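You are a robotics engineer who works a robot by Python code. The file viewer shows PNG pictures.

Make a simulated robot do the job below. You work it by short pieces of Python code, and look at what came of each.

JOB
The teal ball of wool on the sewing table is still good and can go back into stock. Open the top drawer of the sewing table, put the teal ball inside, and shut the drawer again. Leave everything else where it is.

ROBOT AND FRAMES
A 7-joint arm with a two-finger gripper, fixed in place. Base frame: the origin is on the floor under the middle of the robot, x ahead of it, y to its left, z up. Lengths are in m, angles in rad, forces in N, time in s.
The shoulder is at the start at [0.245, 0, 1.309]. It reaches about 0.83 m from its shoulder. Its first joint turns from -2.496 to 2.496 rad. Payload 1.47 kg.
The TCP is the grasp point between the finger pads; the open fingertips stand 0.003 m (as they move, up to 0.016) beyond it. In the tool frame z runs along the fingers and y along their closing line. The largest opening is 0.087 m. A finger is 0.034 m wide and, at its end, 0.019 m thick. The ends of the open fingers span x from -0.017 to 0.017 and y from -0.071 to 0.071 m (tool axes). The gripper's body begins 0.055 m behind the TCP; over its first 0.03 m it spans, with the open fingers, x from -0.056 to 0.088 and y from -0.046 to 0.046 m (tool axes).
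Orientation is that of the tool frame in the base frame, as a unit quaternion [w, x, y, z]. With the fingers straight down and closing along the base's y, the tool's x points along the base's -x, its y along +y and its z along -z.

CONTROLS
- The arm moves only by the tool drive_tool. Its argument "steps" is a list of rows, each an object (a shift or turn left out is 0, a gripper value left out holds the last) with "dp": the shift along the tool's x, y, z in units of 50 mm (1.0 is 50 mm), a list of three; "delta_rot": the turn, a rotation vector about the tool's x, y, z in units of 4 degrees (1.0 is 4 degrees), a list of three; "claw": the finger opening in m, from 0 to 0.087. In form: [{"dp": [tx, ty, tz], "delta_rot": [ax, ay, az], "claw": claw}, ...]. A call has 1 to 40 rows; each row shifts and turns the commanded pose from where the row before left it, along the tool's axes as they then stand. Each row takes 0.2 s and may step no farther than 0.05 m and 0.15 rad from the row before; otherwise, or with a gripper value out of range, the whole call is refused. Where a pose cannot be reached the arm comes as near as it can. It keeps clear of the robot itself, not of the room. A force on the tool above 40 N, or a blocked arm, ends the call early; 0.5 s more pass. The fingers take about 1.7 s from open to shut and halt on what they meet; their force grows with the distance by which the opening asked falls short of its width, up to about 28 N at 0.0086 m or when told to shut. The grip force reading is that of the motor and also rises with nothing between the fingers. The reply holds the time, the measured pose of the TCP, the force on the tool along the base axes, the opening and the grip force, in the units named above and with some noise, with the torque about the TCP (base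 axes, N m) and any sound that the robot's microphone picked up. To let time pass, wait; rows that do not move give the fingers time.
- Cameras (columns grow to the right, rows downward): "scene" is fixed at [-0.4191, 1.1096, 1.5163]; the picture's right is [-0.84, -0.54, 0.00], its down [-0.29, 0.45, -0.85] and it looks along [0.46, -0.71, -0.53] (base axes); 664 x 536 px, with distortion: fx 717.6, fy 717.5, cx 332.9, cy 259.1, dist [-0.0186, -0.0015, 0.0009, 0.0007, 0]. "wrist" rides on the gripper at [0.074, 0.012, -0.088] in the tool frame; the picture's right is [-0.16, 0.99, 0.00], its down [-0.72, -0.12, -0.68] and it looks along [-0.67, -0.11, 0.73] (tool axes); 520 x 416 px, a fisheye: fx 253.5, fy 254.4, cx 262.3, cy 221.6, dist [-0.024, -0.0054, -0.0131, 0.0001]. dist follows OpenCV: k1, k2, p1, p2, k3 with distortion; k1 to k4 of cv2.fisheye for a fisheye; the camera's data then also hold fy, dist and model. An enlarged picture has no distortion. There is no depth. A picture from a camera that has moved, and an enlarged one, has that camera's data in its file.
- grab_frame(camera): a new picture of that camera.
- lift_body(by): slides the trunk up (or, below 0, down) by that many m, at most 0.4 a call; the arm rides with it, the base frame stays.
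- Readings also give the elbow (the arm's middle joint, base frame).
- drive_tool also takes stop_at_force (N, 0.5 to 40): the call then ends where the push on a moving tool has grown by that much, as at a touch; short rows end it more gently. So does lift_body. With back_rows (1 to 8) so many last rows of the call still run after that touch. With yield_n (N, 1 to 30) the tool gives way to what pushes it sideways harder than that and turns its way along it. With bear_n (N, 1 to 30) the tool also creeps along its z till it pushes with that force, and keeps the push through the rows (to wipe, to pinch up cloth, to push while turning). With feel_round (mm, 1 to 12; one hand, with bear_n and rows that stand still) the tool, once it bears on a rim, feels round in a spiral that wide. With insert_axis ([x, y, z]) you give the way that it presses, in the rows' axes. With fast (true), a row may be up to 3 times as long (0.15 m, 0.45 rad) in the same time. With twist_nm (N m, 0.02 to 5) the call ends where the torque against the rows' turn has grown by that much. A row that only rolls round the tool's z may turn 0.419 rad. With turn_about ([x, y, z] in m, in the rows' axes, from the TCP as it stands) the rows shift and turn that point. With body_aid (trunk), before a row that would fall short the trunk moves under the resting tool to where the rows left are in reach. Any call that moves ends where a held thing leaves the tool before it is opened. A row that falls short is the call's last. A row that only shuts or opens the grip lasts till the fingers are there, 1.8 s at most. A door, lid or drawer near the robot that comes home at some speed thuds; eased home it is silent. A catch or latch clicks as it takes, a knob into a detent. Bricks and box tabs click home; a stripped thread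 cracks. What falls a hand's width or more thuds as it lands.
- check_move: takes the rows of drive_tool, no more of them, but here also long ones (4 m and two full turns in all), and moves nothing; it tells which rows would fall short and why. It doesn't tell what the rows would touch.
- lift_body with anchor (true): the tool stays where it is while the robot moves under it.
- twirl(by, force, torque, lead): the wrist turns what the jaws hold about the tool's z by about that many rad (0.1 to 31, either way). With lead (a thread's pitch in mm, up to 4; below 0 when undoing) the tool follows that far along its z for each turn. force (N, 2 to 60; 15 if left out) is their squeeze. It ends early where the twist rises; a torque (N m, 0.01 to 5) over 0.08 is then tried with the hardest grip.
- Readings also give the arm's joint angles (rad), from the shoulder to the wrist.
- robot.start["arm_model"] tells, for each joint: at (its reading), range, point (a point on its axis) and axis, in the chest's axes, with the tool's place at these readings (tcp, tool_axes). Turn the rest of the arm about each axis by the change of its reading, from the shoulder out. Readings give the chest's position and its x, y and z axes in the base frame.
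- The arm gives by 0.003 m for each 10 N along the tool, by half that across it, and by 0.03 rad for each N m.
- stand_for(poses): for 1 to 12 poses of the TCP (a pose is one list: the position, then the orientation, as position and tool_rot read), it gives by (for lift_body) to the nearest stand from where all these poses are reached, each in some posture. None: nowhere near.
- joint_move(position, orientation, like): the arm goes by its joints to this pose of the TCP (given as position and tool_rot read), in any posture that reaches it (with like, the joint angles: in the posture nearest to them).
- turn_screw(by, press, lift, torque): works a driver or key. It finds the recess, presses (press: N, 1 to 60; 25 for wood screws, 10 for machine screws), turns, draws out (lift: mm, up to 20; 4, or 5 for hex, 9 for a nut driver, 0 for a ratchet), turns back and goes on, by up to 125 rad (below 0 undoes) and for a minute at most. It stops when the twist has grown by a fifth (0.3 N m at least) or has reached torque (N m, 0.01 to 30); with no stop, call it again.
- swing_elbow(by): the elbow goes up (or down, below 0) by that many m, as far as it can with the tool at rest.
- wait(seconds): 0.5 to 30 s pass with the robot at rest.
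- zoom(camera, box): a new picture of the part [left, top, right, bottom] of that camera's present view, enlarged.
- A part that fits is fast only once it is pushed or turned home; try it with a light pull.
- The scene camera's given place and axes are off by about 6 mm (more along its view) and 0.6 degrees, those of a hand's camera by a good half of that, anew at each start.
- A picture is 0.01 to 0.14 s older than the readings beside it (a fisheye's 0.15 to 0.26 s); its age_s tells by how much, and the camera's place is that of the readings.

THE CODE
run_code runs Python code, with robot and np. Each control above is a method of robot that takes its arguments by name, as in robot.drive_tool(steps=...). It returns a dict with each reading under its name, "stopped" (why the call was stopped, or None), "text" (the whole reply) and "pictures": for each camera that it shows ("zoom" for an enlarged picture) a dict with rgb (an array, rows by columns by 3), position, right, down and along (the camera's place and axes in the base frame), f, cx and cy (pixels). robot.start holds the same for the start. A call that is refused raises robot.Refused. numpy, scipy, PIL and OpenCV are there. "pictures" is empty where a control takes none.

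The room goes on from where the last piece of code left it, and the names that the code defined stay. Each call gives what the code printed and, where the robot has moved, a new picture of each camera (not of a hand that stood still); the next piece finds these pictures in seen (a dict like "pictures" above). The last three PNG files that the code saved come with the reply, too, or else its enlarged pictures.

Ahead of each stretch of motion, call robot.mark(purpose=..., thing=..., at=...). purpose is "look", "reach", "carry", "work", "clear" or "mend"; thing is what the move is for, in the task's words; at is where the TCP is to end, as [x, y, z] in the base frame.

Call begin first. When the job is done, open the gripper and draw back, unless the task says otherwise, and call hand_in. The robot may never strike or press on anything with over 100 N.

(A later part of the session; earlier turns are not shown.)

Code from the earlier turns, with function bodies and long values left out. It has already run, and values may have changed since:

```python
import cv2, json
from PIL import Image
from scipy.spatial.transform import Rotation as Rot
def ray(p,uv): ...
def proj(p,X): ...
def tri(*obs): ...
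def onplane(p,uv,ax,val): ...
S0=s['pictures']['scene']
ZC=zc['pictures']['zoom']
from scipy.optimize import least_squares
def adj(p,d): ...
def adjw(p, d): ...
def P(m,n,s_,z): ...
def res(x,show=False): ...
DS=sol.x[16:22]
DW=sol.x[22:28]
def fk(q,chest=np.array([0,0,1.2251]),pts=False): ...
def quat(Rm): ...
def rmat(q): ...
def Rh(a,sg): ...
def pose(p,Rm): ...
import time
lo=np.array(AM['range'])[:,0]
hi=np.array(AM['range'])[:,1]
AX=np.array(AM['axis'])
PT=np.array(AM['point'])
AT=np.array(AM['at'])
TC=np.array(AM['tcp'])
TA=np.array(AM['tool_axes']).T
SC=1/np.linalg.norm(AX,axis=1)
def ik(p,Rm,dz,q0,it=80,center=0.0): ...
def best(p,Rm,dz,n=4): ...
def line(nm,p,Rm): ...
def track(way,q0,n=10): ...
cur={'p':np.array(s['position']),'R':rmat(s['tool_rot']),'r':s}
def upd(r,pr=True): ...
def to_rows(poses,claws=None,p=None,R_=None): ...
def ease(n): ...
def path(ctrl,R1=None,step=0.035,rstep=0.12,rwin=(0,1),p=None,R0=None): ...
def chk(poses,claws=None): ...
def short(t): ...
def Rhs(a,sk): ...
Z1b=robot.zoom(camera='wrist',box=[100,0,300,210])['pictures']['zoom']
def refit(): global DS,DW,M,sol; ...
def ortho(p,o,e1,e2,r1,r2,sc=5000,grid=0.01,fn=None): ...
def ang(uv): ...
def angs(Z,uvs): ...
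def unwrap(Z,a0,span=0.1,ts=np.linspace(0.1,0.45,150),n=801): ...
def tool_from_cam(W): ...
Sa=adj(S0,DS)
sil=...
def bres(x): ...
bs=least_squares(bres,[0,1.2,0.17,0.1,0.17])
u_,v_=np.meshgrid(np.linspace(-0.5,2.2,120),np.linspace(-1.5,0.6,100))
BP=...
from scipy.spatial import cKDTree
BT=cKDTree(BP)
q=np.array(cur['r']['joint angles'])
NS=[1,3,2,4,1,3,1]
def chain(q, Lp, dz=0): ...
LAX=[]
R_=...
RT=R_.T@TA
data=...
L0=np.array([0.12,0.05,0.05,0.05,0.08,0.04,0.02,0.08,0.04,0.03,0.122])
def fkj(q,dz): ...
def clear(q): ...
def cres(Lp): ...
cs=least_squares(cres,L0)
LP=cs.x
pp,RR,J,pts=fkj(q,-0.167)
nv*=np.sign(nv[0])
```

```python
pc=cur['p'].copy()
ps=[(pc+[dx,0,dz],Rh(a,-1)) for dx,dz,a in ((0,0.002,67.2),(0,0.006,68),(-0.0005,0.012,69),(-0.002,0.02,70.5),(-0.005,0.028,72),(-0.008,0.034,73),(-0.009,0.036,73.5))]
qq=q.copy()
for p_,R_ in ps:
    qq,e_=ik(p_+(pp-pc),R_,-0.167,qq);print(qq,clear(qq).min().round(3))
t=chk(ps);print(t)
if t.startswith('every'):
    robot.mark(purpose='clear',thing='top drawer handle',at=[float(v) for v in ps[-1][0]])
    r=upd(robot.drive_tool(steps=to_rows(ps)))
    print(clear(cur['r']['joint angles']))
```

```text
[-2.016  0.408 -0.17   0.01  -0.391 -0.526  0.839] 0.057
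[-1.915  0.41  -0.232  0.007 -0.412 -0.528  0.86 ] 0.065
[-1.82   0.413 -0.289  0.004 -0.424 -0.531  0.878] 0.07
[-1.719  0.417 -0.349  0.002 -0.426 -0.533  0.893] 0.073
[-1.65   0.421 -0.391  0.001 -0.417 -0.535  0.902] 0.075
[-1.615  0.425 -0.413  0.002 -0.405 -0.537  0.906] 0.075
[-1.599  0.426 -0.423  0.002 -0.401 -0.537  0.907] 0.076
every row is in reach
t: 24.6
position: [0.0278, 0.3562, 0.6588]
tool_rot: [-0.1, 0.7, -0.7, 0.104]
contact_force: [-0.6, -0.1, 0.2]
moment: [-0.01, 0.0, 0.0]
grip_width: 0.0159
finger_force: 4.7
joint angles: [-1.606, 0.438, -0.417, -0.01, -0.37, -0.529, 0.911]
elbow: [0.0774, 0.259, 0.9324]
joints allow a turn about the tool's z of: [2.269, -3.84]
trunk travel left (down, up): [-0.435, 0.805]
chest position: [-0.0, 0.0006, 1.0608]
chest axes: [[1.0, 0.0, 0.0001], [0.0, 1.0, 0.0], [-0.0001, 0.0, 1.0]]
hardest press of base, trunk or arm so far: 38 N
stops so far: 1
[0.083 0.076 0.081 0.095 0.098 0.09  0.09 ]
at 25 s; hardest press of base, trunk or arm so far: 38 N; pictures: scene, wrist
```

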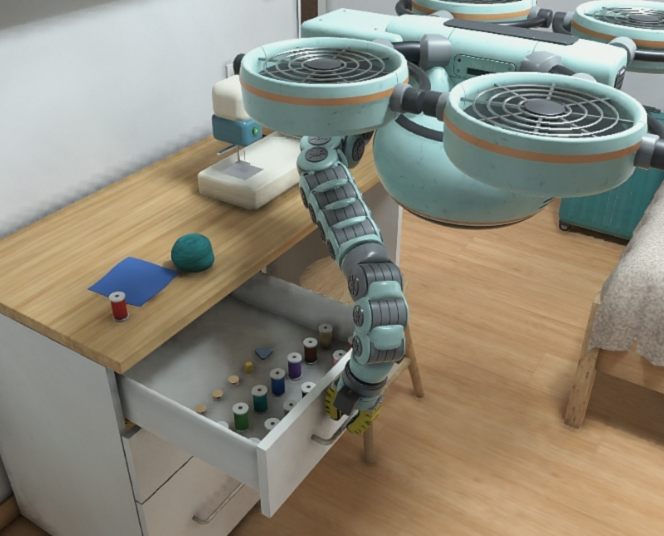

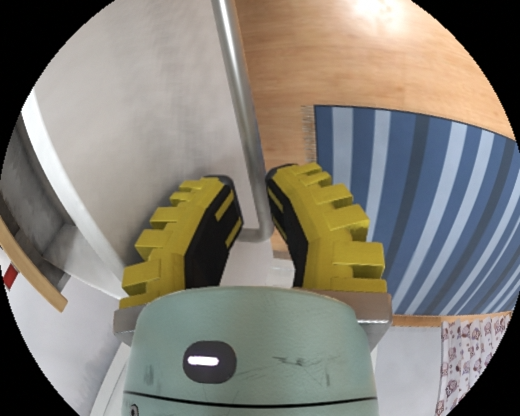

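```python
def ballsil(Z,seed):
    im=Z['rgb'].astype(int);mask=((im[...,1]-im[...,0])>10)&(im[...,2]<im[...,1]+15)&(im[...,0]<90)
    n,lab,st,_=cv2.connectedComponentsWithStats(mask.astype(np.uint8));mk=(lab==lab[seed[1],seed[0]]).astype(np.uint8)
    ct=max(cv2.findContours(mk,cv2.RETR_EXTERNAL,cv2.CHAIN_APPROX_NONE)[0],key=len)[:,0];ct=ct[::max(1,len(ct)//80)]
    return Z['position'],np.array([ray(Z,uv)[1] for uv in ct])
sils=[ballsil(adj(ZC,DS),(318,258)),ballsil(adjw(Z1b,DW),(350,200))]
def ballinfo(sils):
    A_=[];b_=[];az=[]
    for o,rr in sils:
        a=np.arctan2(rr[:,1],rr[:,0]);m=(a.max()+a.min())/2;n=np.array([-np.sin(m),np.cos(m)]);A_.append(n);b_.append(n@o[:2]);az.append(np.ptp(a))
    c=np.linalg.lstsq(np.array(A_),np.array(b_),rcond=None)[0];print('centre',c)
    for (o,rr),w,n in zip(sils,az,A_):
        D=np.linalg.norm(c-o[:2]);el=np.arcsin(rr[:,2]);print('across',n,'width',2*D*np.sin(w/2),'z mid',o[2]+D*np.tan((el.max()+el.min())/2))
    return c
c=ballinfo(sils)
o=sils[1][0];d0=np.r_[c,0.768]-o;d0/=np.linalg.norm(d0);e1=np.cross(d0,[0,0,1]);e1/=np.linalg.norm(e1);e2=np.cross(d0,e1)
ortho(adjw(Z1b,DW),np.r_[c,0.768],e1,e2,(-0.06,0.06),(-0.06,0.06),sc=4000,fn='b.png')
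Z8=robot.zoom(camera='scene',box=[215,265,355,378])['pictures']['zoom'];Image.fromarray(Z8['rgb']).save('z8.png')
q=np.array(cur['r']['joint angles']);pc=cur['p'].copy();Rc=cur['R'].copy()
for up in (0.15,0.18,0.21,0.24):
    dz=-0.165+up
    way=[(pc+[0,0,up],Rc,dz),([0.465,0.24,0.85],Rh(85,-1),dz),([0.467,0.24,0.765],Rh(85,-1),dz),([0.467,0.24,0.80],Rh(85,-1),dz),([0.28,0.18,0.80],Rh(85,-1),dz),([0.28,0.175,0.68],Rh(85,-1),dz),([0.315,0.172,0.605],Rh(85,-1),dz)]
    print(up)
    for x in track(way,q): print('  ',x[0],round(x[1],4),clear(x[0]).min().round(3))
```

```text
centre [0.463 0.243]
across [0.7   0.714] width 0.08465224924443263 z mid 0.7711342567035876
across [0.178 0.984] width 0.08254216033834427 z mid 0.7681111549716086
0.15
   [-0.215  0.646 -0.628 -0.297  0.509 -0.223 -0.561] 0.084 0.083
   [-0.195  0.646 -0.628 -0.297  0.545 -0.221 -0.611] 0.0697 0.083
   [-0.2    0.646 -0.628 -0.297  0.533 -0.221 -0.596] 0.0459 0.083
   [-0.809  0.646 -0.628 -0.297  0.55  -0.324  0.004] 0.1417 0.083
   [-0.78   0.646 -0.628 -0.297  0.573 -0.308 -0.043] 0.1854 0.083
   [ 0.141  0.274 -0.539 -0.297 -1.721 -0.241  0.957] 0.2095 0.083
0.18
   [-0.208  0.646 -0.628 -0.297  0.524 -0.222 -0.58 ] 0.072 0.083
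   [-0.103  0.557 -0.628 -0.297  0.063 -0.143 -0.27 ] 0.0547 0.083
   [-0.159  0.603 -0.628 -0.297  0.347 -0.18  -0.473] 0.0321 0.083
   [-0.668  0.514 -0.628 -0.297 -0.011 -0.224  0.38 ] 0.1148 0.083
   [ 0.031  0.29  -0.628 -0.297 -1.447 -0.261  0.992] 0.1085 0.083
   [ 0.216  0.223 -0.415 -0.294 -2.061 -0.251  0.951] 0.0741 0.083
0.21
   [-0.203  0.646 -0.628 -0.297  0.537 -0.222 -0.596] 0.067 0.083
   [-0.037  0.517 -0.628 -0.295 -0.285 -0.125 -0.012] 0.0579 0.083
   [-0.112  0.564 -0.628 -0.297  0.111 -0.148 -0.305] 0.0182 0.083
   [-0.565  0.463 -0.628 -0.297 -0.347 -0.202  0.591] 0.0978 0.083
   [ 0.252  0.228 -0.628 -0.297 -1.693 -0.298  0.96 ] 0.0908 0.083
   [ 0.017  0.195 -0.326 -0.227 -2.019 -0.21   0.871] 0.0636 0.083
0.24
   [-0.199  0.646 -0.628 -0.297  0.547 -0.222 -0.608] 0.0683 0.083
   [ 0.057  0.425 -0.563 -0.242 -0.709 -0.18   0.101] 0.0556 0.083
   [-0.053  0.525 -0.628 -0.297 -0.215 -0.125 -0.062] 0.0024 0.083
   [-0.412  0.405 -0.628 -0.297 -0.761 -0.202  0.821] 0.079 0.083
   [ 0.193  0.204 -0.472 -0.297 -1.982 -0.285  0.996] 0.0712 0.083
   [-0.264  0.153 -0.238 -0.123 -1.708 -0.156  0.606] 0.0062 0.082
at 25 s; hardest press of base, trunk or arm so far: 38 N; pictures: b.png, z8.png
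```

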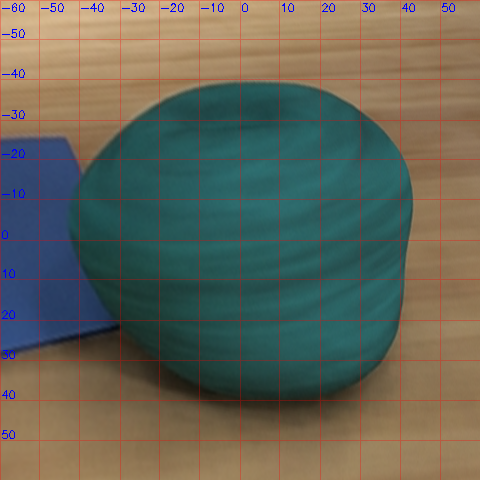

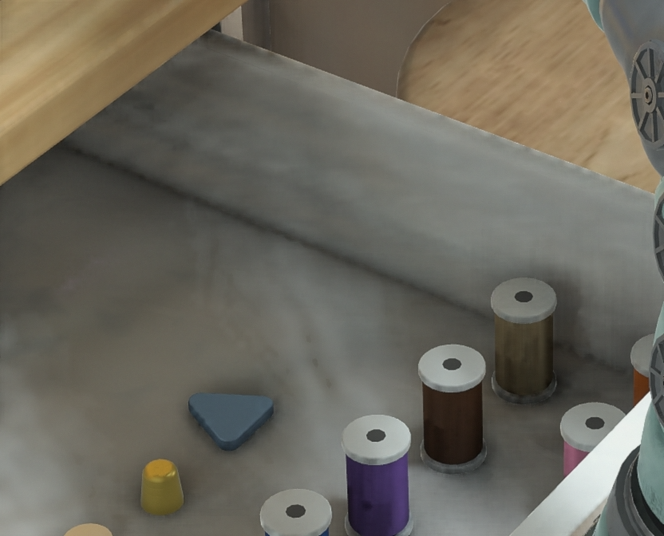

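```python
def ik2(p,Rm,dz,q0,wq=1e-3):
    p=np.array(p);q0=np.clip(q0,lo+1e-6,hi-1e-6);st={}
    def f(q):
        pp,RR,J,_=fkj(q,dz);J=J.copy();J[3:]*=0.25;st['J']=np.vstack([J,wq*np.diag(NS)])
        return np.r_[pp-p,0.25*cv2.Rodrigues(RR@Rm.T)[0][:,0],wq*(q-q0)*NS]
    def jac(q): f(q);return st['J']
    s_=least_squares(f,q0,jac,bounds=(lo,hi),max_nfev=40,x_scale=SC,ftol=1e-4)
    return s_.x,np.linalg.norm(s_.fun[:6])
def seeds(p):
    az=-np.arctan2(p[1],p[0]-0.245)
    return {'A':[az+0.3,0.3,-0.3,-0.2,-1,-0.2,0.8],'A2':[az,0.3,0,-0.25,0,0.05,0],'C':[az,-0.2,0,0.5,0,-0.5,0],'C2':[az+0.6,0.1,-0.5,0.3,-0.5,-0.5,0.5],'B':[az+np.pi,-0.3,0,0.4,0,-0.2,0]}
t0=time.time()
for nm,xy in (('ball',[0.463,0.243]),('over',[0.285,0.18]),('place',[0.315,0.172])):
    print(nm)
    for zr in np.arange(0.5,0.91,0.05):
        out=[]
        for k,sd_ in seeds(xy).items():
            qq,e_=ik2(xy+[zr],Rh(87,-1),0,np.array(sd_))
            if e_<0.002: out.append(f'{k}{np.round(qq[:6],2)}c{clear(qq).min():.2f}')
        print('  %.2f'%zr,' '.join(out))
print(time.time()-t0)
```

```text
ball
  0.50 
  0.55 
  0.60 A[-0.48  0.28 -0.18 -0.07 -0.49 -0.2 ]c0.08 A2[-0.8   0.32 -0.03 -0.11 -0.17 -0.16]c0.08 C[-0.87  0.18  0.    0.12 -0.04 -0.33]c0.08 C2[-0.47  0.19 -0.18  0.08 -0.43 -0.3 ]c0.08 B[ 2.06 -0.31 -0.1   0.1   0.16  0.17]c0.08
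  0.65 A[-0.25  0.39 -0.35 -0.22 -0.7  -0.15]c0.08 A2[-0.81  0.44 -0.04 -0.27 -0.31 -0.07]c0.08 C[-0.94  0.1   0.04  0.28  0.04 -0.47]c0.08 C2[-0.38  0.09 -0.28  0.24 -0.6  -0.43]c0.08
  0.70 A[ 0.03  0.45 -0.58 -0.25 -0.52 -0.17]c0.08 A2[-0.2   0.49 -0.48 -0.3  -0.4  -0.11]c0.08 C[-0.95  0.08  0.07  0.38  0.1  -0.57]c0.08 C2[-0.47  0.07 -0.32  0.34 -0.66 -0.52]c0.08
  0.75 C[-0.94  0.07  0.1   0.45  0.16 -0.66]c0.08 C2[-0.34  0.04 -0.53  0.37 -1.07 -0.53]c0.08
  0.80 C[-1.06  0.08  0.37  0.48  0.79 -0.68]c0.08 C2[-0.65  0.08 -0.41  0.47 -0.92 -0.65]c0.08
  0.85 C[-1.09  0.11  0.55  0.49  1.21 -0.68]c0.08 C2[-0.64  0.11 -0.54  0.49 -1.26 -0.67]c0.08
  0.90 
over
  0.50 
  0.55 A[-0.57  0.24 -0.24 -0.21 -1.83 -0.14]c0.08 A2[-1.54  0.29  0.04 -0.24 -0.02  0.04]c0.08 C[-1.44 -0.01  0.01  0.25 -0.04 -0.32]c0.08 C2[-0.88 -0.02 -0.17  0.23 -0.49 -0.3 ]c0.07 B[ 2.43 -0.25  0.21  0.22  1.28 -0.12]c0.08
  0.60 C[-1.45 -0.07  0.02  0.38 -0.02 -0.43]c0.08 C2[-1.04 -0.07 -0.18  0.36 -0.43 -0.41]c0.07 B[ 2.46 -0.35  0.32  0.34  0.97 -0.15]c0.08
  0.65 C[-1.45 -0.1   0.02  0.47 -0.01 -0.53]c0.07 C2[-1.14 -0.11 -0.24  0.46 -0.5  -0.49]c0.07
  0.70 C[-1.43 -0.12  0.03  0.56  0.01 -0.62]c0.07 C2[-1.3  -0.12 -0.29  0.54 -0.6  -0.57]c0.07
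  0.75 C[-1.5  -0.12 -0.21  0.62 -0.5  -0.68]c0.08 C2[-1.51 -0.11 -0.29  0.62 -0.66 -0.66]c0.08
  0.80 
  0.85 
  0.90 
place
  0.50 
  0.55 A[-0.43  0.24 -0.24 -0.21 -1.87 -0.14]c0.08 A2[-1.39  0.29  0.05 -0.24 -0.1   0.04]c0.08 C[-1.31 -0.01  0.02  0.25 -0.01 -0.32]c0.08 C2[-0.79 -0.02 -0.14  0.23 -0.42 -0.3 ]c0.07 B[ 2.46 -0.26  0.18  0.23  1.19 -0.1 ]c0.08
  0.60 C[-1.32 -0.07  0.04  0.38  0.02 -0.43]c0.07 C2[-0.91 -0.07 -0.16  0.37 -0.38 -0.41]c0.07 B[ 2.46 -0.36  0.26  0.35  0.78 -0.14]c0.08
  0.65 C[-1.3  -0.1   0.05  0.47  0.04 -0.52]c0.07 C2[-1.01 -0.11 -0.21  0.46 -0.44 -0.49]c0.07
  0.70 C[-1.27 -0.12  0.06  0.56  0.07 -0.61]c0.07 C2[-1.15 -0.12 -0.26  0.55 -0.53 -0.57]c0.07
  0.75 C[-1.33 -0.12 -0.2   0.62 -0.47 -0.68]c0.07 C2[-1.34 -0.11 -0.27  0.62 -0.6  -0.66]c0.07
  0.80 
  0.85 
  0.90 
1.2054872512817383
at 25 s; hardest press of base, trunk or arm so far: 38 N; pictures: none, as the robot has not moved
```

```python
def Rl(a,lean): return Rh(a,-1)@Rot.from_rotvec([0,np.radians(lean),0]).as_matrix()
def track2(poses,dz,q0):
    q=np.array(q0,float);out=[]
    for p_,R_ in poses:
        q,e_=ik2(p_,R_,dz,q,wq=3e-3);out.append((q,e_))
    return out
UP2=0.22;dz=-0.165+UP2;U2=np.array([0,0,UP2])
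ps=path([np.array([0.46,0.243,0.85])-U2],Rl(88,0))
print('rows alone:',short(chk(ps)))
mid=np.array([0.33,0.28,0.835]);Rm_=Rl(86,0)
qm,e_=ik2(mid,Rm_,dz,np.array([-1.1,0.05,-0.35,0.42,-0.6,-0.6,0.7]));print('mid',qm,e_)
for t_ in np.linspace(0,1,7): print(fkj(q*(1-t_)+qm*t_,dz)[0],clear(q*(1-t_)+qm*t_).min().round(3))
way=[(mid,Rm_),([0.40,0.26,0.84],Rl(87,0)),([0.46,0.243,0.83],Rl(88,3)),([0.463,0.243,0.765],Rl(88,6)),([0.46,0.243,0.785],Rl(88,5)),([0.37,0.24,0.79],Rl(88,4)),([0.28,0.225,0.78],Rl(87,4)),([0.28,0.2,0.73],Rl(85,8)),([0.29,0.18,0.68],Rl(83,14)),([0.318,0.174,0.64],Rl(82,18)),([0.319,0.174,0.598],Rl(82,18))]
for (p_,R_),(qq,e_) in zip(way,track2(way,dz,qm)):
    pts=np.vstack(chain(qq,LP,dz)[2]);print(p_,qq,round(e_,4),clear(qq).min().round(3),'lowest link',pts[:12,2].min().round(3),'elbow',pts[9])
```

```text
rows alone: every row is in reach
mid [-1.236  0.038 -0.288  0.514 -0.733 -0.681 -0.661] 1.4095221293057629e-05
[0.026 0.356 0.88 ] 0.076
[0.034 0.38  0.874] 0.077
[0.069 0.399 0.867] 0.077
[0.126 0.404 0.858] 0.077
[0.195 0.387 0.846] 0.077
[0.267 0.345 0.837] 0.077
[0.33  0.28  0.835] 0.076
[0.33  0.28  0.835] [-1.236  0.038 -0.288  0.514 -0.733 -0.681 -0.661] 0.0 0.076 lowest link 1.009 elbow [0.219 0.154 1.013]
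[0.4, 0.26, 0.84] [-0.955  0.05  -0.303  0.506 -0.74  -0.681 -0.923] 0.0 0.077 lowest link 1.013 elbow [0.263 0.163 1.018]
[0.46, 0.243, 0.83] [-0.725  0.088 -0.259  0.449 -0.632 -0.676 -1.   ] 0.0 0.079 lowest link 1.013 elbow [0.318 0.166 1.017]
[0.463, 0.243, 0.765] [-0.657  0.103 -0.213  0.345 -0.51  -0.583 -0.848] 0.0001 0.079 lowest link 0.994 elbow [0.333 0.159 0.994]
[0.46, 0.243, 0.785] [-0.679  0.092 -0.23   0.383 -0.548 -0.614 -0.897] 0.0 0.079 lowest link 1.0 elbow [0.325 0.16  1.   ]
[0.37, 0.24, 0.79] [-0.961  0.015 -0.295  0.471 -0.7   -0.633 -0.815] 0.0001 0.076 lowest link 0.996 elbow [0.244 0.143 0.996]
[0.28, 0.225, 0.78] [-1.299 -0.038 -0.36   0.505 -0.822 -0.608 -0.59 ] 0.0 0.075 lowest link 0.997 elbow [0.178 0.105 0.997]
[0.28, 0.2, 0.73] [-1.205 -0.052 -0.308  0.442 -0.749 -0.554 -0.48 ] 0.0 0.075 lowest link 0.975 elbow [0.184 0.091 0.975]
[0.29, 0.18, 0.68] [-1.106 -0.021 -0.234  0.344 -0.682 -0.507 -0.331] 0.0001 0.075 lowest link 0.931 elbow [0.205 0.097 0.953]
[0.318, 0.174, 0.64] [-1.041  0.05  -0.156  0.221 -0.581 -0.446 -0.201] 0.0001 0.077 lowest link 0.895 elbow [0.246 0.12  0.941]
[0.319, 0.174, 0.598] [-1.343  0.168 -0.018  0.02  -0.292 -0.293  0.036] 0.0059 0.077 lowest link 0.866 elbow [0.275 0.162 0.945]
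at 25 s; hardest press of base, trunk or arm so far: 38 N; pictures: scene, wrist
```

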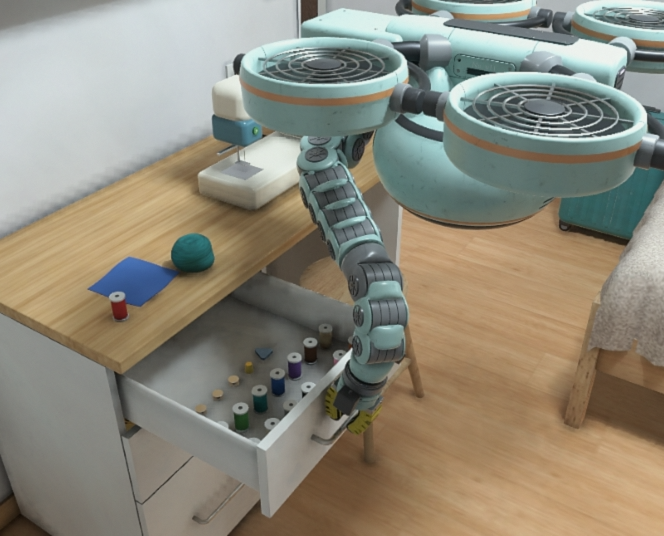

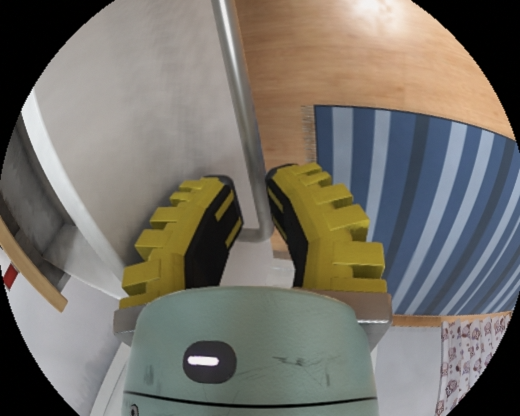

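```python
for UP2 in (0.18,0.195,0.21):
    U2=np.array([0,0,UP2])
    ps=path([np.array([0.28,0.31,0.85])-U2,np.array([0.455,0.245,0.835])-U2],Rl(88,0),step=0.045)
    ex=[(np.array(p_)-U2,R_) for p_,R_ in way[3:]]
    print(UP2,len(ps),len(ps+ex),short(chk(ps+ex)))
```

```text
0.18 13 21 every row is in reach
0.195 13 21 every row is in reach
0.21 13 21 every row is in reach
at 25 s; hardest press of base, trunk or arm so far: 38 N; pictures: scene, wrist
```

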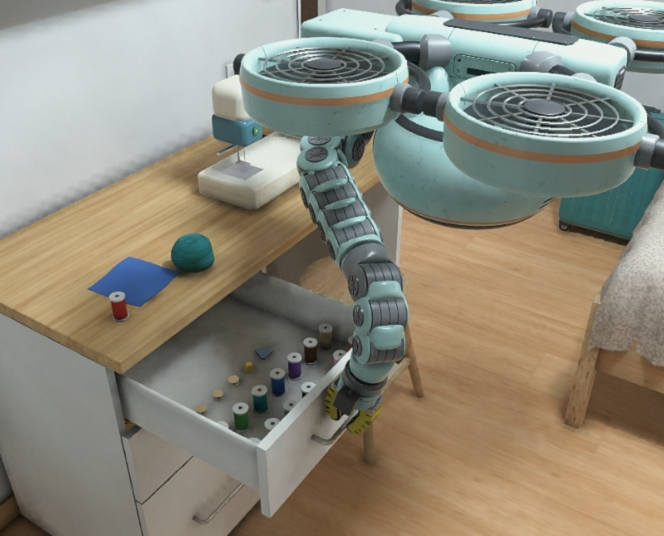

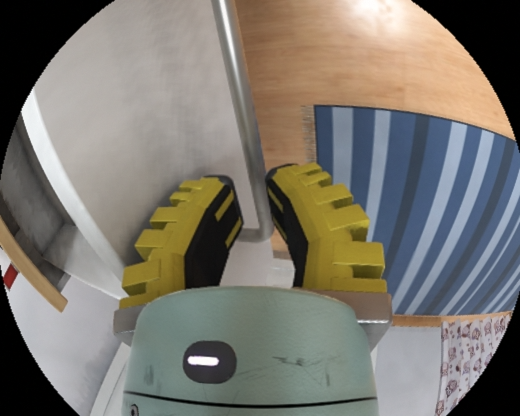

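```python
UP2=0.205
robot.mark(purpose='reach',thing='teal ball of wool',at=[0.455,0.245,0.835])
r=upd(robot.lift_body(by=UP2));W9=robot.grab_frame(camera='wrist')['pictures']['wrist']
if not r['stopped']:
    ps=path([[0.28,0.31,0.85],[0.455,0.245,0.835]],Rl(88,0),step=0.04)
    t=chk(ps+[(np.array(p_),R_) for p_,R_ in way[3:]]);print(t)
    if t.startswith('every'):
        r=upd(robot.drive_tool(steps=to_rows(ps,[0.087]+[None]*(len(ps)-1))))
        W10=robot.grab_frame(camera='wrist')['pictures']['wrist']
Image.fromarray(W9['rgb']).save('w9.png')
```

```text
t: 27.7
position: [0.0265, 0.356, 0.863]
tool_rot: [-0.1, 0.7, -0.7, 0.104]
contact_force: [0.6, 0.1, 0.3]
moment: [-0.01, 0.03, -0.06]
grip_width: 0.0159
finger_force: 5.7
joint angles: [-1.604, 0.436, -0.417, -0.009, -0.372, -0.532, 0.908]
elbow: [0.0799, 0.2591, 1.1327]
trunk travel left (down, up): [-0.64, 0.6]
chest position: [-0.0007, 0.0001, 1.2631]
chest axes: [[1.0, 0.0, 0.0], [0.0, 1.0, 0.0], [0.0, 0.0, 1.0]]
hardest press of base, trunk or arm so far: 38 N
stops so far: 1
every row is in reach
t: 32.2
position: [0.4547, 0.2443, 0.8348]
tool_rot: [0.015, -0.706, 0.708, -0.012]
contact_force: [-0.3, 0.4, 0.3]
moment: [0.02, 0.0, -0.02]
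grip_width: 0.0866
finger_force: 0.1
joint angles: [-0.585, 0.066, -0.489, 0.457, -1.045, -0.625, -1.211]
elbow: [0.2925, 0.1823, 1.0362]
joints allow a turn about the tool's z of: [4.189, -1.92]
trunk travel left (down, up): [-0.64, 0.6]
chest position: [0.0011, 0.0001, 1.2647]
chest axes: [[1.0, 0.0, 0.0], [0.0, 1.0, 0.0], [0.0, 0.0, 1.0]]
hardest press of base, trunk or arm so far: 38 N
stops so far: 1
at 32 s; hardest press of base, trunk or arm so far: 38 N; pictures: scene, wrist, w9.png
```

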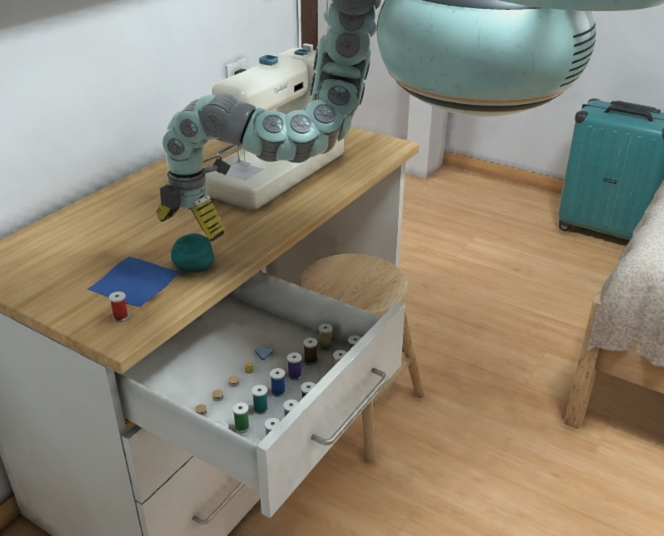

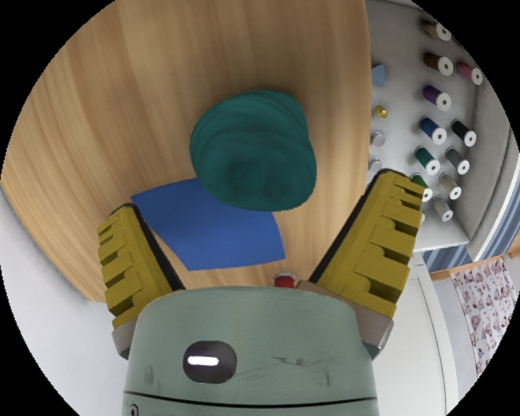

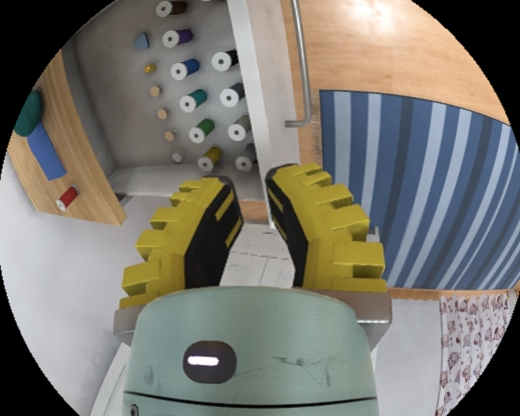

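```python
Z10=robot.zoom(camera='wrist',box=[170,75,335,225])['pictures']['zoom']
sils=sils[:2]+[ballsil(adjw(Z10,DW),(260,280))]
c=ballinfo(sils)
Wa=adjw(W10,DW);W9a=adjw(W9,DW);A8=adj(Z8,DS)
ortho(adjw(Z10,DW),[0,0,0.772],[1,0,0],[0,1,0],(0.40,0.53),(0.18,0.31),sc=4000,fn='b.png')
print('brown top',tri((A8,(452,364)),(Wa,(446,66)),(W9a,(162,9))))
print('purple top',tri((A8,(376,436)),(Wa,(444.5,101.5)),(W9a,(171,39))))
print('olive top',tri((A8,(524,297)),(Wa,(444,33))))
print('thimble top',tri((A8,(161,467)),(Wa,(384,113)),(W9a,(147,68.5))))
print('chalk c',tri((A8,(229,444)),(Wa,(385,83)),(W9a,(149,47))))
ortho(A8,[0,0,0.575],[1,0,0],[0,1,0],(0.18,0.46),(0.08,0.34),sc=2500,grid=0.02,fn='floor.png')
print('table edge',onplane(Wa,(371,80),2,0.737),onplane(Wa,(368,20),2,0.737))
Z10b=robot.zoom(camera='wrist',box=[350,0,480,110])['pictures']['zoom'];Image.fromarray(Z10b['rgb']).save('z10b.png')
```

```text
centre [0.461 0.244]
across [0.7   0.714] width 0.08451594608056517 z mid 0.7723429317157235
across [0.178 0.984] width 0.08175877657380876 z mid 0.7692724772505792
across [-0.954  0.301] width 0.08225744464212446 z mid 0.7661768560709122
brown top (array([0.211, 0.199, 0.628]), [0.0014, 0.0007, 0.0014])
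purple top (array([0.21 , 0.254, 0.626]), [0.0017, 0.0008, 0.0012])
olive top (array([0.21 , 0.148, 0.628]), [0.0004, 0.0004])
thimble top (array([0.295, 0.288, 0.595]), [0.0023, 0.0013, 0.0018])
chalk c (array([0.29 , 0.248, 0.582]), [0.0034, 0.0029, 0.0007])
table edge [0.367 0.208 0.737] [0.366 0.159 0.737]
at 32 s; hardest press of base, trunk or arm so far: 38 N; pictures: b.png, floor.png, z10b.png
```

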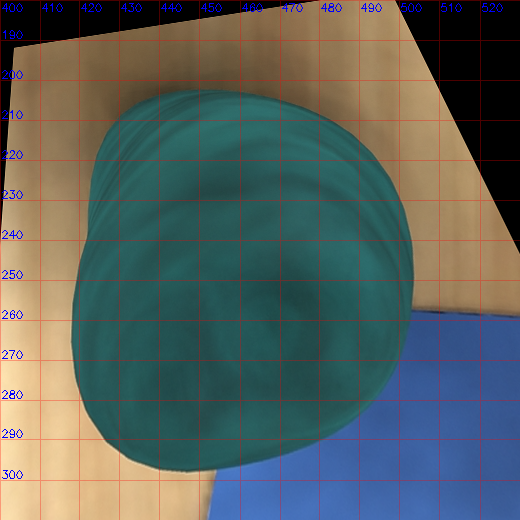

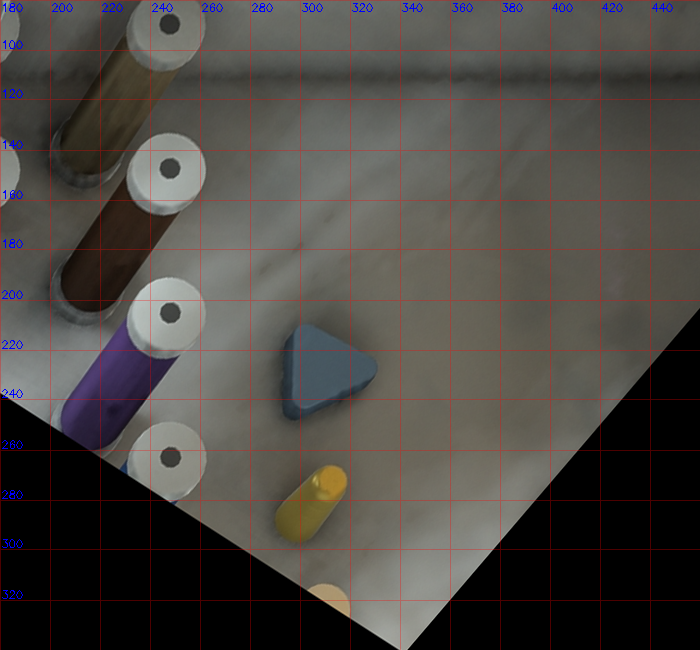

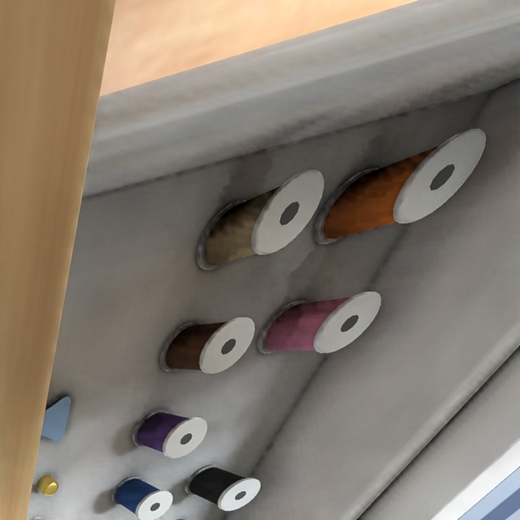

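```python
def lineyz(*ob):
    A_=[];b_=[]
    for Z,uv in ob:
        o,d=ray(Z,uv);n=np.array([d[2],-d[1]]);n/=np.linalg.norm(n);A_.append(n);b_.append(n@o[1:])
    return np.linalg.solve(A_,b_)
Zb=adjw(Z10b,DW)
print('wall top outer',lineyz((A8,(440,114)),(Zb,(260,48))),'floor edge',lineyz((A8,(240,218)),(Zb,(200,167))))
tgt=np.array([0.4612,0.2425,0.764])
ps=path([[0.4612,0.243,0.815],tgt],Rl(87,7),step=0.02,rwin=(0,0.7))
t=chk(ps);print(t)
if t.startswith('every'):
    robot.mark(purpose='reach',thing='teal ball of wool',at=[float(v) for v in tgt])
    r=upd(robot.drive_tool(steps=to_rows(ps),stop_at_force=3.5))
    Z11=robot.zoom(camera='scene',box=[135,195,255,292])['pictures']['zoom']
```

```text
wall top outer [0.103 0.67 ] floor edge [0.113 0.576]
every row is in reach
t: 35.5
position: [0.4599, 0.2425, 0.7656]
tool_rot: [-0.024, -0.706, 0.706, -0.058]
contact_force: [-1.1, 0.1, 2.7]
moment: [0.03, 0.07, -0.01]
grip_width: 0.0871
finger_force: 0.3
joint angles: [-0.405, 0.079, -0.426, 0.325, -0.944, -0.552, -0.97]
elbow: [0.3145, 0.1769, 1.0028]
joints allow a turn about the tool's z of: [3.84, -2.094]
trunk travel left (down, up): [-0.64, 0.6]
chest position: [0.001, 0.0002, 1.2647]
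chest axes: [[1.0, 0.0, -0.0001], [0.0, 1.0, 0.0002], [0.0001, -0.0002, 1.0]]
hardest press of base, trunk or arm so far: 38 N
stops so far: 1
at 36 s; hardest press of base, trunk or arm so far: 38 N; pictures: scene, wrist, 237_zoom.png
```

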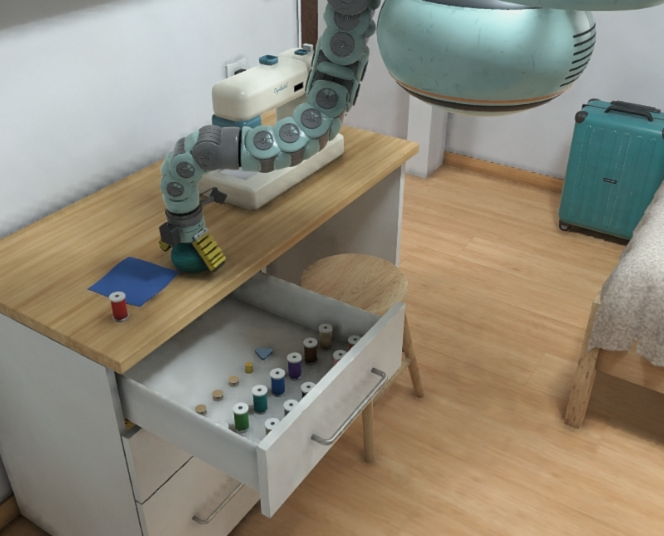

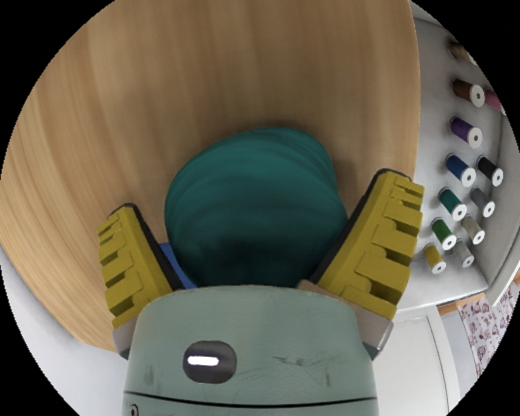

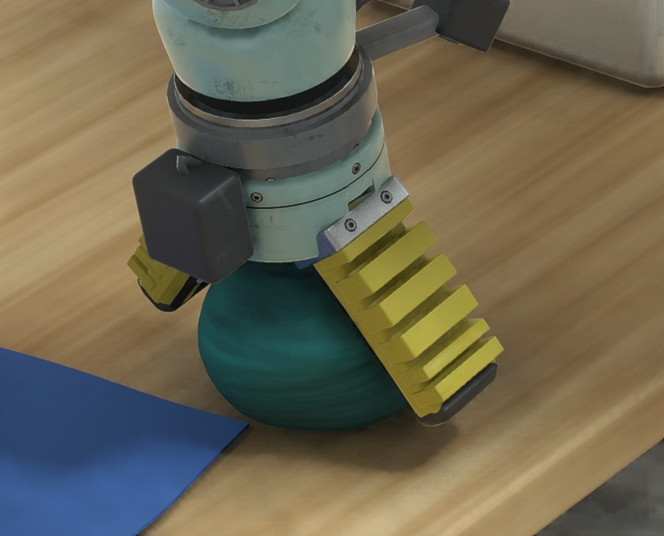

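```python
r=upd(robot.drive_tool(steps=[{'claw':0.05},{},{}]))
Z11=robot.zoom(camera='scene',box=[135,195,255,292])['pictures']['zoom']
W11=robot.grab_frame(camera='wrist')['pictures']['wrist'];Gp=cur['p'].copy();GR=cur['R'].copy()
```

```text
t: 37.5
position: [0.4604, 0.2426, 0.7655]
tool_rot: [-0.026, -0.705, 0.706, -0.061]
contact_force: [-0.8, -1.4, 4.1]
mean force: [-1.17, 0.14, 3.27]
moment: [0.02, 0.03, 0.0]
grip_width: 0.0556
finger_force: 13.7
joint angles: [-0.407, 0.08, -0.424, 0.323, -0.948, -0.552, -0.962]
elbow: [0.3187, 0.1792, 1.0043]
joints allow a turn about the tool's z of: [3.84, -2.094]
trunk travel left (down, up): [-0.64, 0.6]
chest position: [0.0012, 0.0002, 1.2647]
chest axes: [[1.0, 0.0, 0.0001], [0.0, 1.0, 0.0002], [-0.0001, -0.0002, 1.0]]
hardest press of base, trunk or arm so far: 38 N
stops so far: 1
at 38 s; hardest press of base, trunk or arm so far: 38 N; pictures: scene, wrist, 240_zoom.png
```

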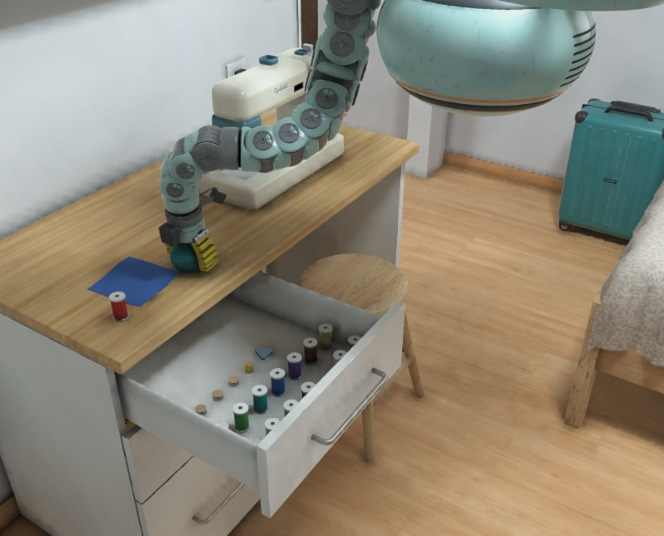

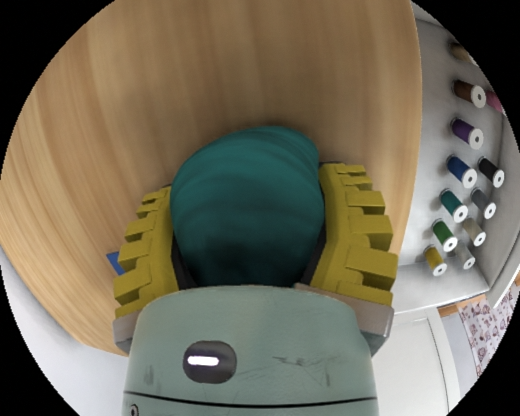

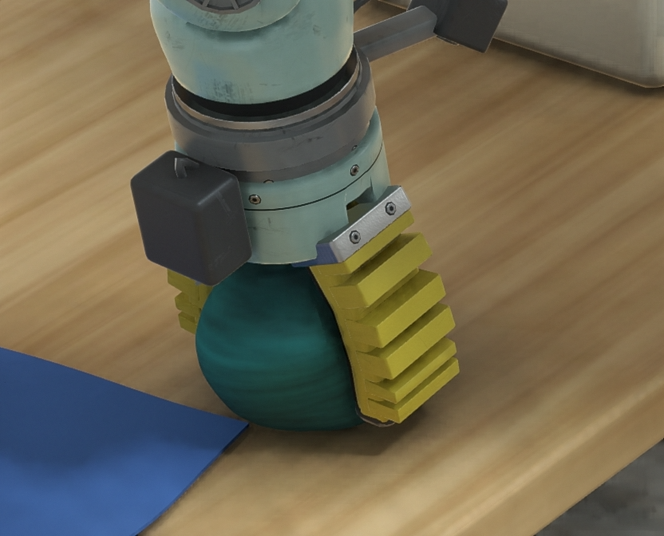

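```python
def boxd(X,a,b): return np.linalg.norm(np.maximum(0,np.maximum(np.array(a)-X,X-np.array(b))),axis=1).min()
def toolpts(prof):
    P_=[]
    prof=np.vstack([np.linspace(a,b,6) for a,b in zip(prof[:-1],prof[1:])])/1000
    for y,z in prof:
        for sx in(-1,0,1):
            for sy in(-1,1):P_.append([sx*0.017,sy*y,z])
    for z in np.linspace(-0.06,-0.2,15):
        for a in np.linspace(0,6.28,16):
            rr=0.04 if z>-0.15 else 0.055;P_.append([rr*np.cos(a),rr*np.sin(a),z])
    for y in(-0.018,0.018):
        for z in(-0.06,-0.08,-0.1):P_.append([-0.056,y,z])
    for y in(-0.005,0.032):
        for x,z in((0.088,-0.075),(0.11,-0.1)):P_.append([x,y,z])
    return np.array(P_)
TP_hold=toolpts(np.array([(46,-60),(52,-35),(54,-15),(53,10),(30,14)]));TP_open=toolpts(np.array([(46,-60),(71,-15),(58,3),(50,-3)]))
u_,v_=np.meshgrid(np.linspace(0,6.28,16),np.linspace(-1.57,1.57,11))
BL=(np.stack([0.461+0.042*np.cos(u_)*np.cos(v_),0.244+0.045*np.sin(u_)*np.cos(v_),0.771+0.034*np.sin(v_)],-1).reshape(-1,3)-Gp)@GR
def room(ps,T):
    for p_,R_ in ps:
        X=p_+T@R_.T
        print(p_,'table %.3f wall %.3f spools %.3f'%(boxd(X,[0.367,-1,0.714],[1,0.53,0.737]),boxd(X,[0.08,0.1,0.55],[0.5,0.113,0.672]),boxd(X,[0.12,0.12,0.57],[0.227,0.5,0.628])))
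RP=Rl(84,9)
ps=path([[0.460,0.243,0.798],[0.37,0.24,0.795],[0.283,0.225,0.79],[0.288,0.185,0.70],[0.313,0.169,0.66],[0.316,0.168,0.628]],RP,step=0.028,rwin=(0.45,0.95))
room(ps,np.vstack([TP_hold,BL]));print(chk(ps+[(np.array([0.316,0.168,0.602]),RP)]))
```

```text
[0.46  0.243 0.772] table 0.006 wall 0.128 spools 0.222
[0.453 0.243 0.786] table 0.020 wall 0.137 spools 0.225
[0.432 0.242 0.796] table 0.030 wall 0.144 spools 0.216
[0.405 0.241 0.796] table 0.031 wall 0.144 spools 0.198
[0.378 0.239 0.795] table 0.030 wall 0.142 spools 0.181
[0.351 0.236 0.794] table 0.030 wall 0.139 spools 0.167
[0.324 0.232 0.792] table 0.038 wall 0.135 spools 0.156
[0.3   0.225 0.784] table 0.040 wall 0.124 spools 0.143
[0.287 0.214 0.764] table 0.032 wall 0.101 spools 0.119
[0.286 0.202 0.739] table 0.027 wall 0.076 spools 0.095
[0.289 0.191 0.714] table 0.025 wall 0.052 spools 0.070
[0.295 0.181 0.69 ] table 0.019 wall 0.030 spools 0.048
[0.307 0.173 0.667] table 0.013 wall 0.017 spools 0.036
[0.313 0.169 0.646] table 0.014 wall 0.013 spools 0.035
[0.316 0.168 0.632] table 0.019 wall 0.012 spools 0.035
[0.316 0.168 0.628] table 0.020 wall 0.012 spools 0.035
every row is in reach
at 38 s; hardest press of base, trunk or arm so far: 38 N; pictures: scene, wrist
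```

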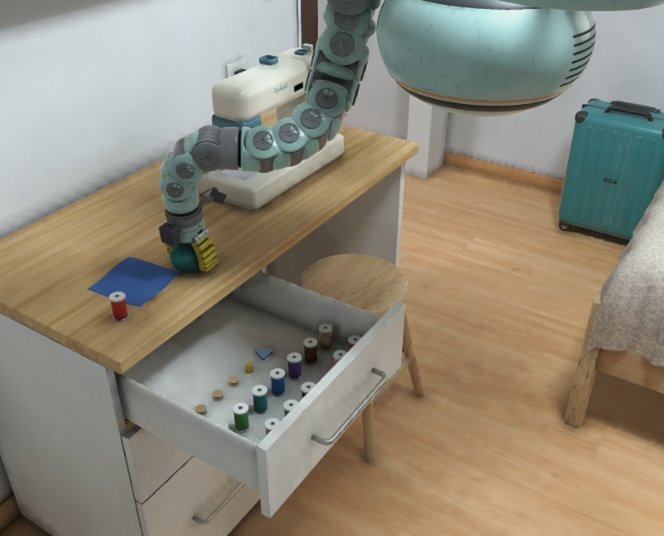

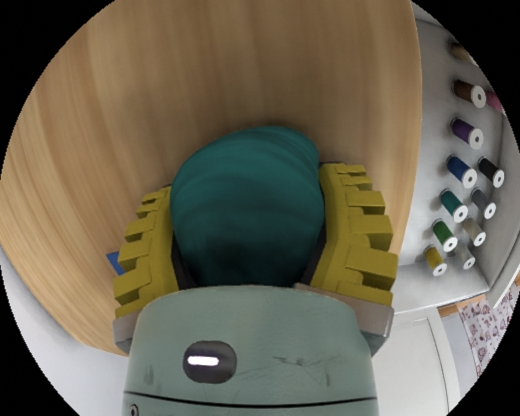

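```python
ps=path([[0.460,0.243,0.798],[0.37,0.24,0.795],[0.283,0.225,0.79],[0.284,0.185,0.70],[0.302,0.171,0.655],[0.313,0.169,0.628]],RP,step=0.026,rwin=(0.45,0.95))
room(ps[-7:],np.vstack([TP_hold,BL]));t=chk(ps);print(t)
if t.startswith('every'):
    robot.mark(purpose='carry',thing='teal ball of wool',at=[0.316,0.168,0.605])
    r=upd(robot.drive_tool(steps=to_rows(ps)))
    Z12=robot.zoom(camera='scene',box=[205,245,355,366])['pictures']['zoom']
    print(clear(r['joint angles']))
```

```text
[0.284 0.199 0.732] table 0.029 wall 0.069 spools 0.088
[0.286 0.189 0.709] table 0.028 wall 0.047 spools 0.064
[0.29  0.181 0.685] table 0.025 wall 0.028 spools 0.042
[0.299 0.174 0.663] table 0.022 wall 0.018 spools 0.027
[0.307 0.171 0.643] table 0.021 wall 0.014 spools 0.028
[0.311 0.169 0.632] table 0.023 wall 0.013 spools 0.031
[0.313 0.169 0.628] table 0.023 wall 0.013 spools 0.032
every row is in reach
t: 41.3
position: [0.3138, 0.1685, 0.6263]
tool_rot: [-0.016, -0.701, 0.708, -0.092]
contact_force: [0.8, 0.8, -0.3]
moment: [0.03, 0.01, -0.03]
grip_width: 0.0549
finger_force: 13.1
joint angles: [-0.649, -0.047, -0.284, 0.281, -0.853, -0.375, -0.552]
elbow: [0.2104, 0.103, 0.9327]
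joints allow a turn about the tool's z of: [3.84, -3.316]
trunk travel left (down, up): [-0.64, 0.6]
chest position: [-0.0004, -0.0007, 1.2638]
chest axes: [[1.0, 0.0, 0.0001], [0.0, 1.0, 0.0], [-0.0001, 0.0, 1.0]]
hardest press of base, trunk or arm so far: 38 N
stops so far: 1
[0.083 0.074 0.076 0.089 0.105 0.12  0.148]
at 41 s; hardest press of base, trunk or arm so far: 38 N; pictures: scene, wrist, 247_zoom.png
```

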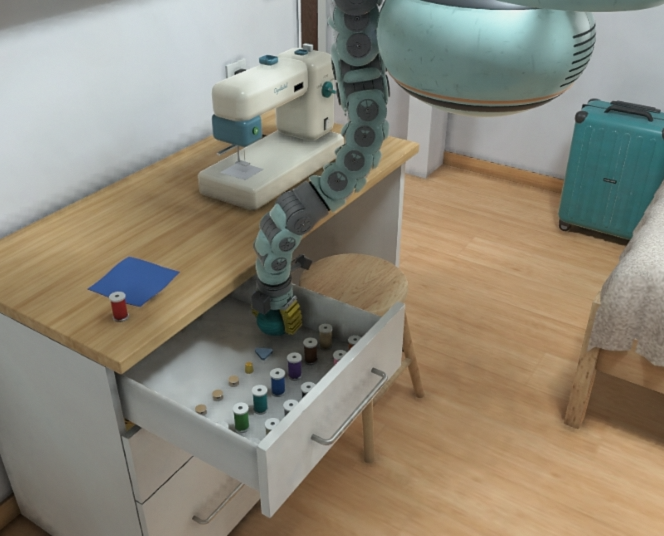

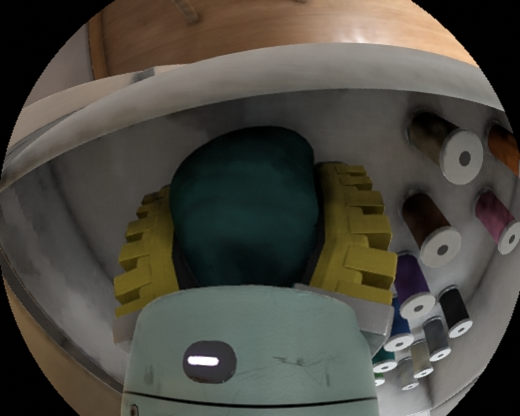

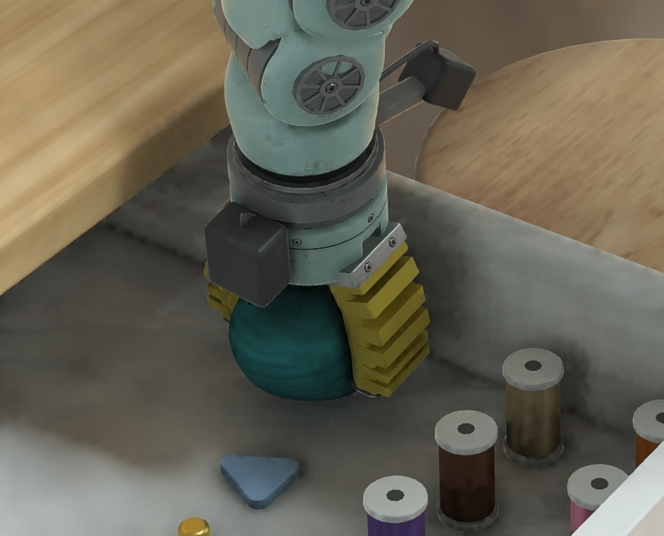

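```python
ps=path([[0.317,0.168,0.601]],step=0.008)
r=upd(robot.drive_tool(steps=to_rows(ps),stop_at_force=2.5))
Z13=robot.zoom(camera='scene',box=[205,255,355,376])['pictures']['zoom']
```

```text
t: 43.0
position: [0.3156, 0.1684, 0.6082]
tool_rot: [-0.018, -0.7, 0.708, -0.091]
contact_force: [-0.8, 0.3, 2.0]
moment: [0.0, 0.03, -0.01]
grip_width: 0.0549
finger_force: 13.5
joint angles: [-0.613, -0.023, -0.258, 0.234, -0.843, -0.347, -0.475]
elbow: [0.2251, 0.1049, 0.9248]
joints allow a turn about the tool's z of: [3.665, -3.142]
trunk travel left (down, up): [-0.639, 0.601]
chest position: [-0.0004, -0.0006, 1.2638]
chest axes: [[1.0, 0.0, 0.0002], [0.0, 1.0, 0.0001], [-0.0002, -0.0001, 1.0]]
hardest press of base, trunk or arm so far: 38 N
stops so far: 1
stopped in row 5: the force on the tool changed by as much as was asked; the commanded pose now lies on the row's line, as far along as the tool got
at 43 s; hardest press of base, trunk or arm so far: 38 N; pictures: scene, wrist, 250_zoom.png
```

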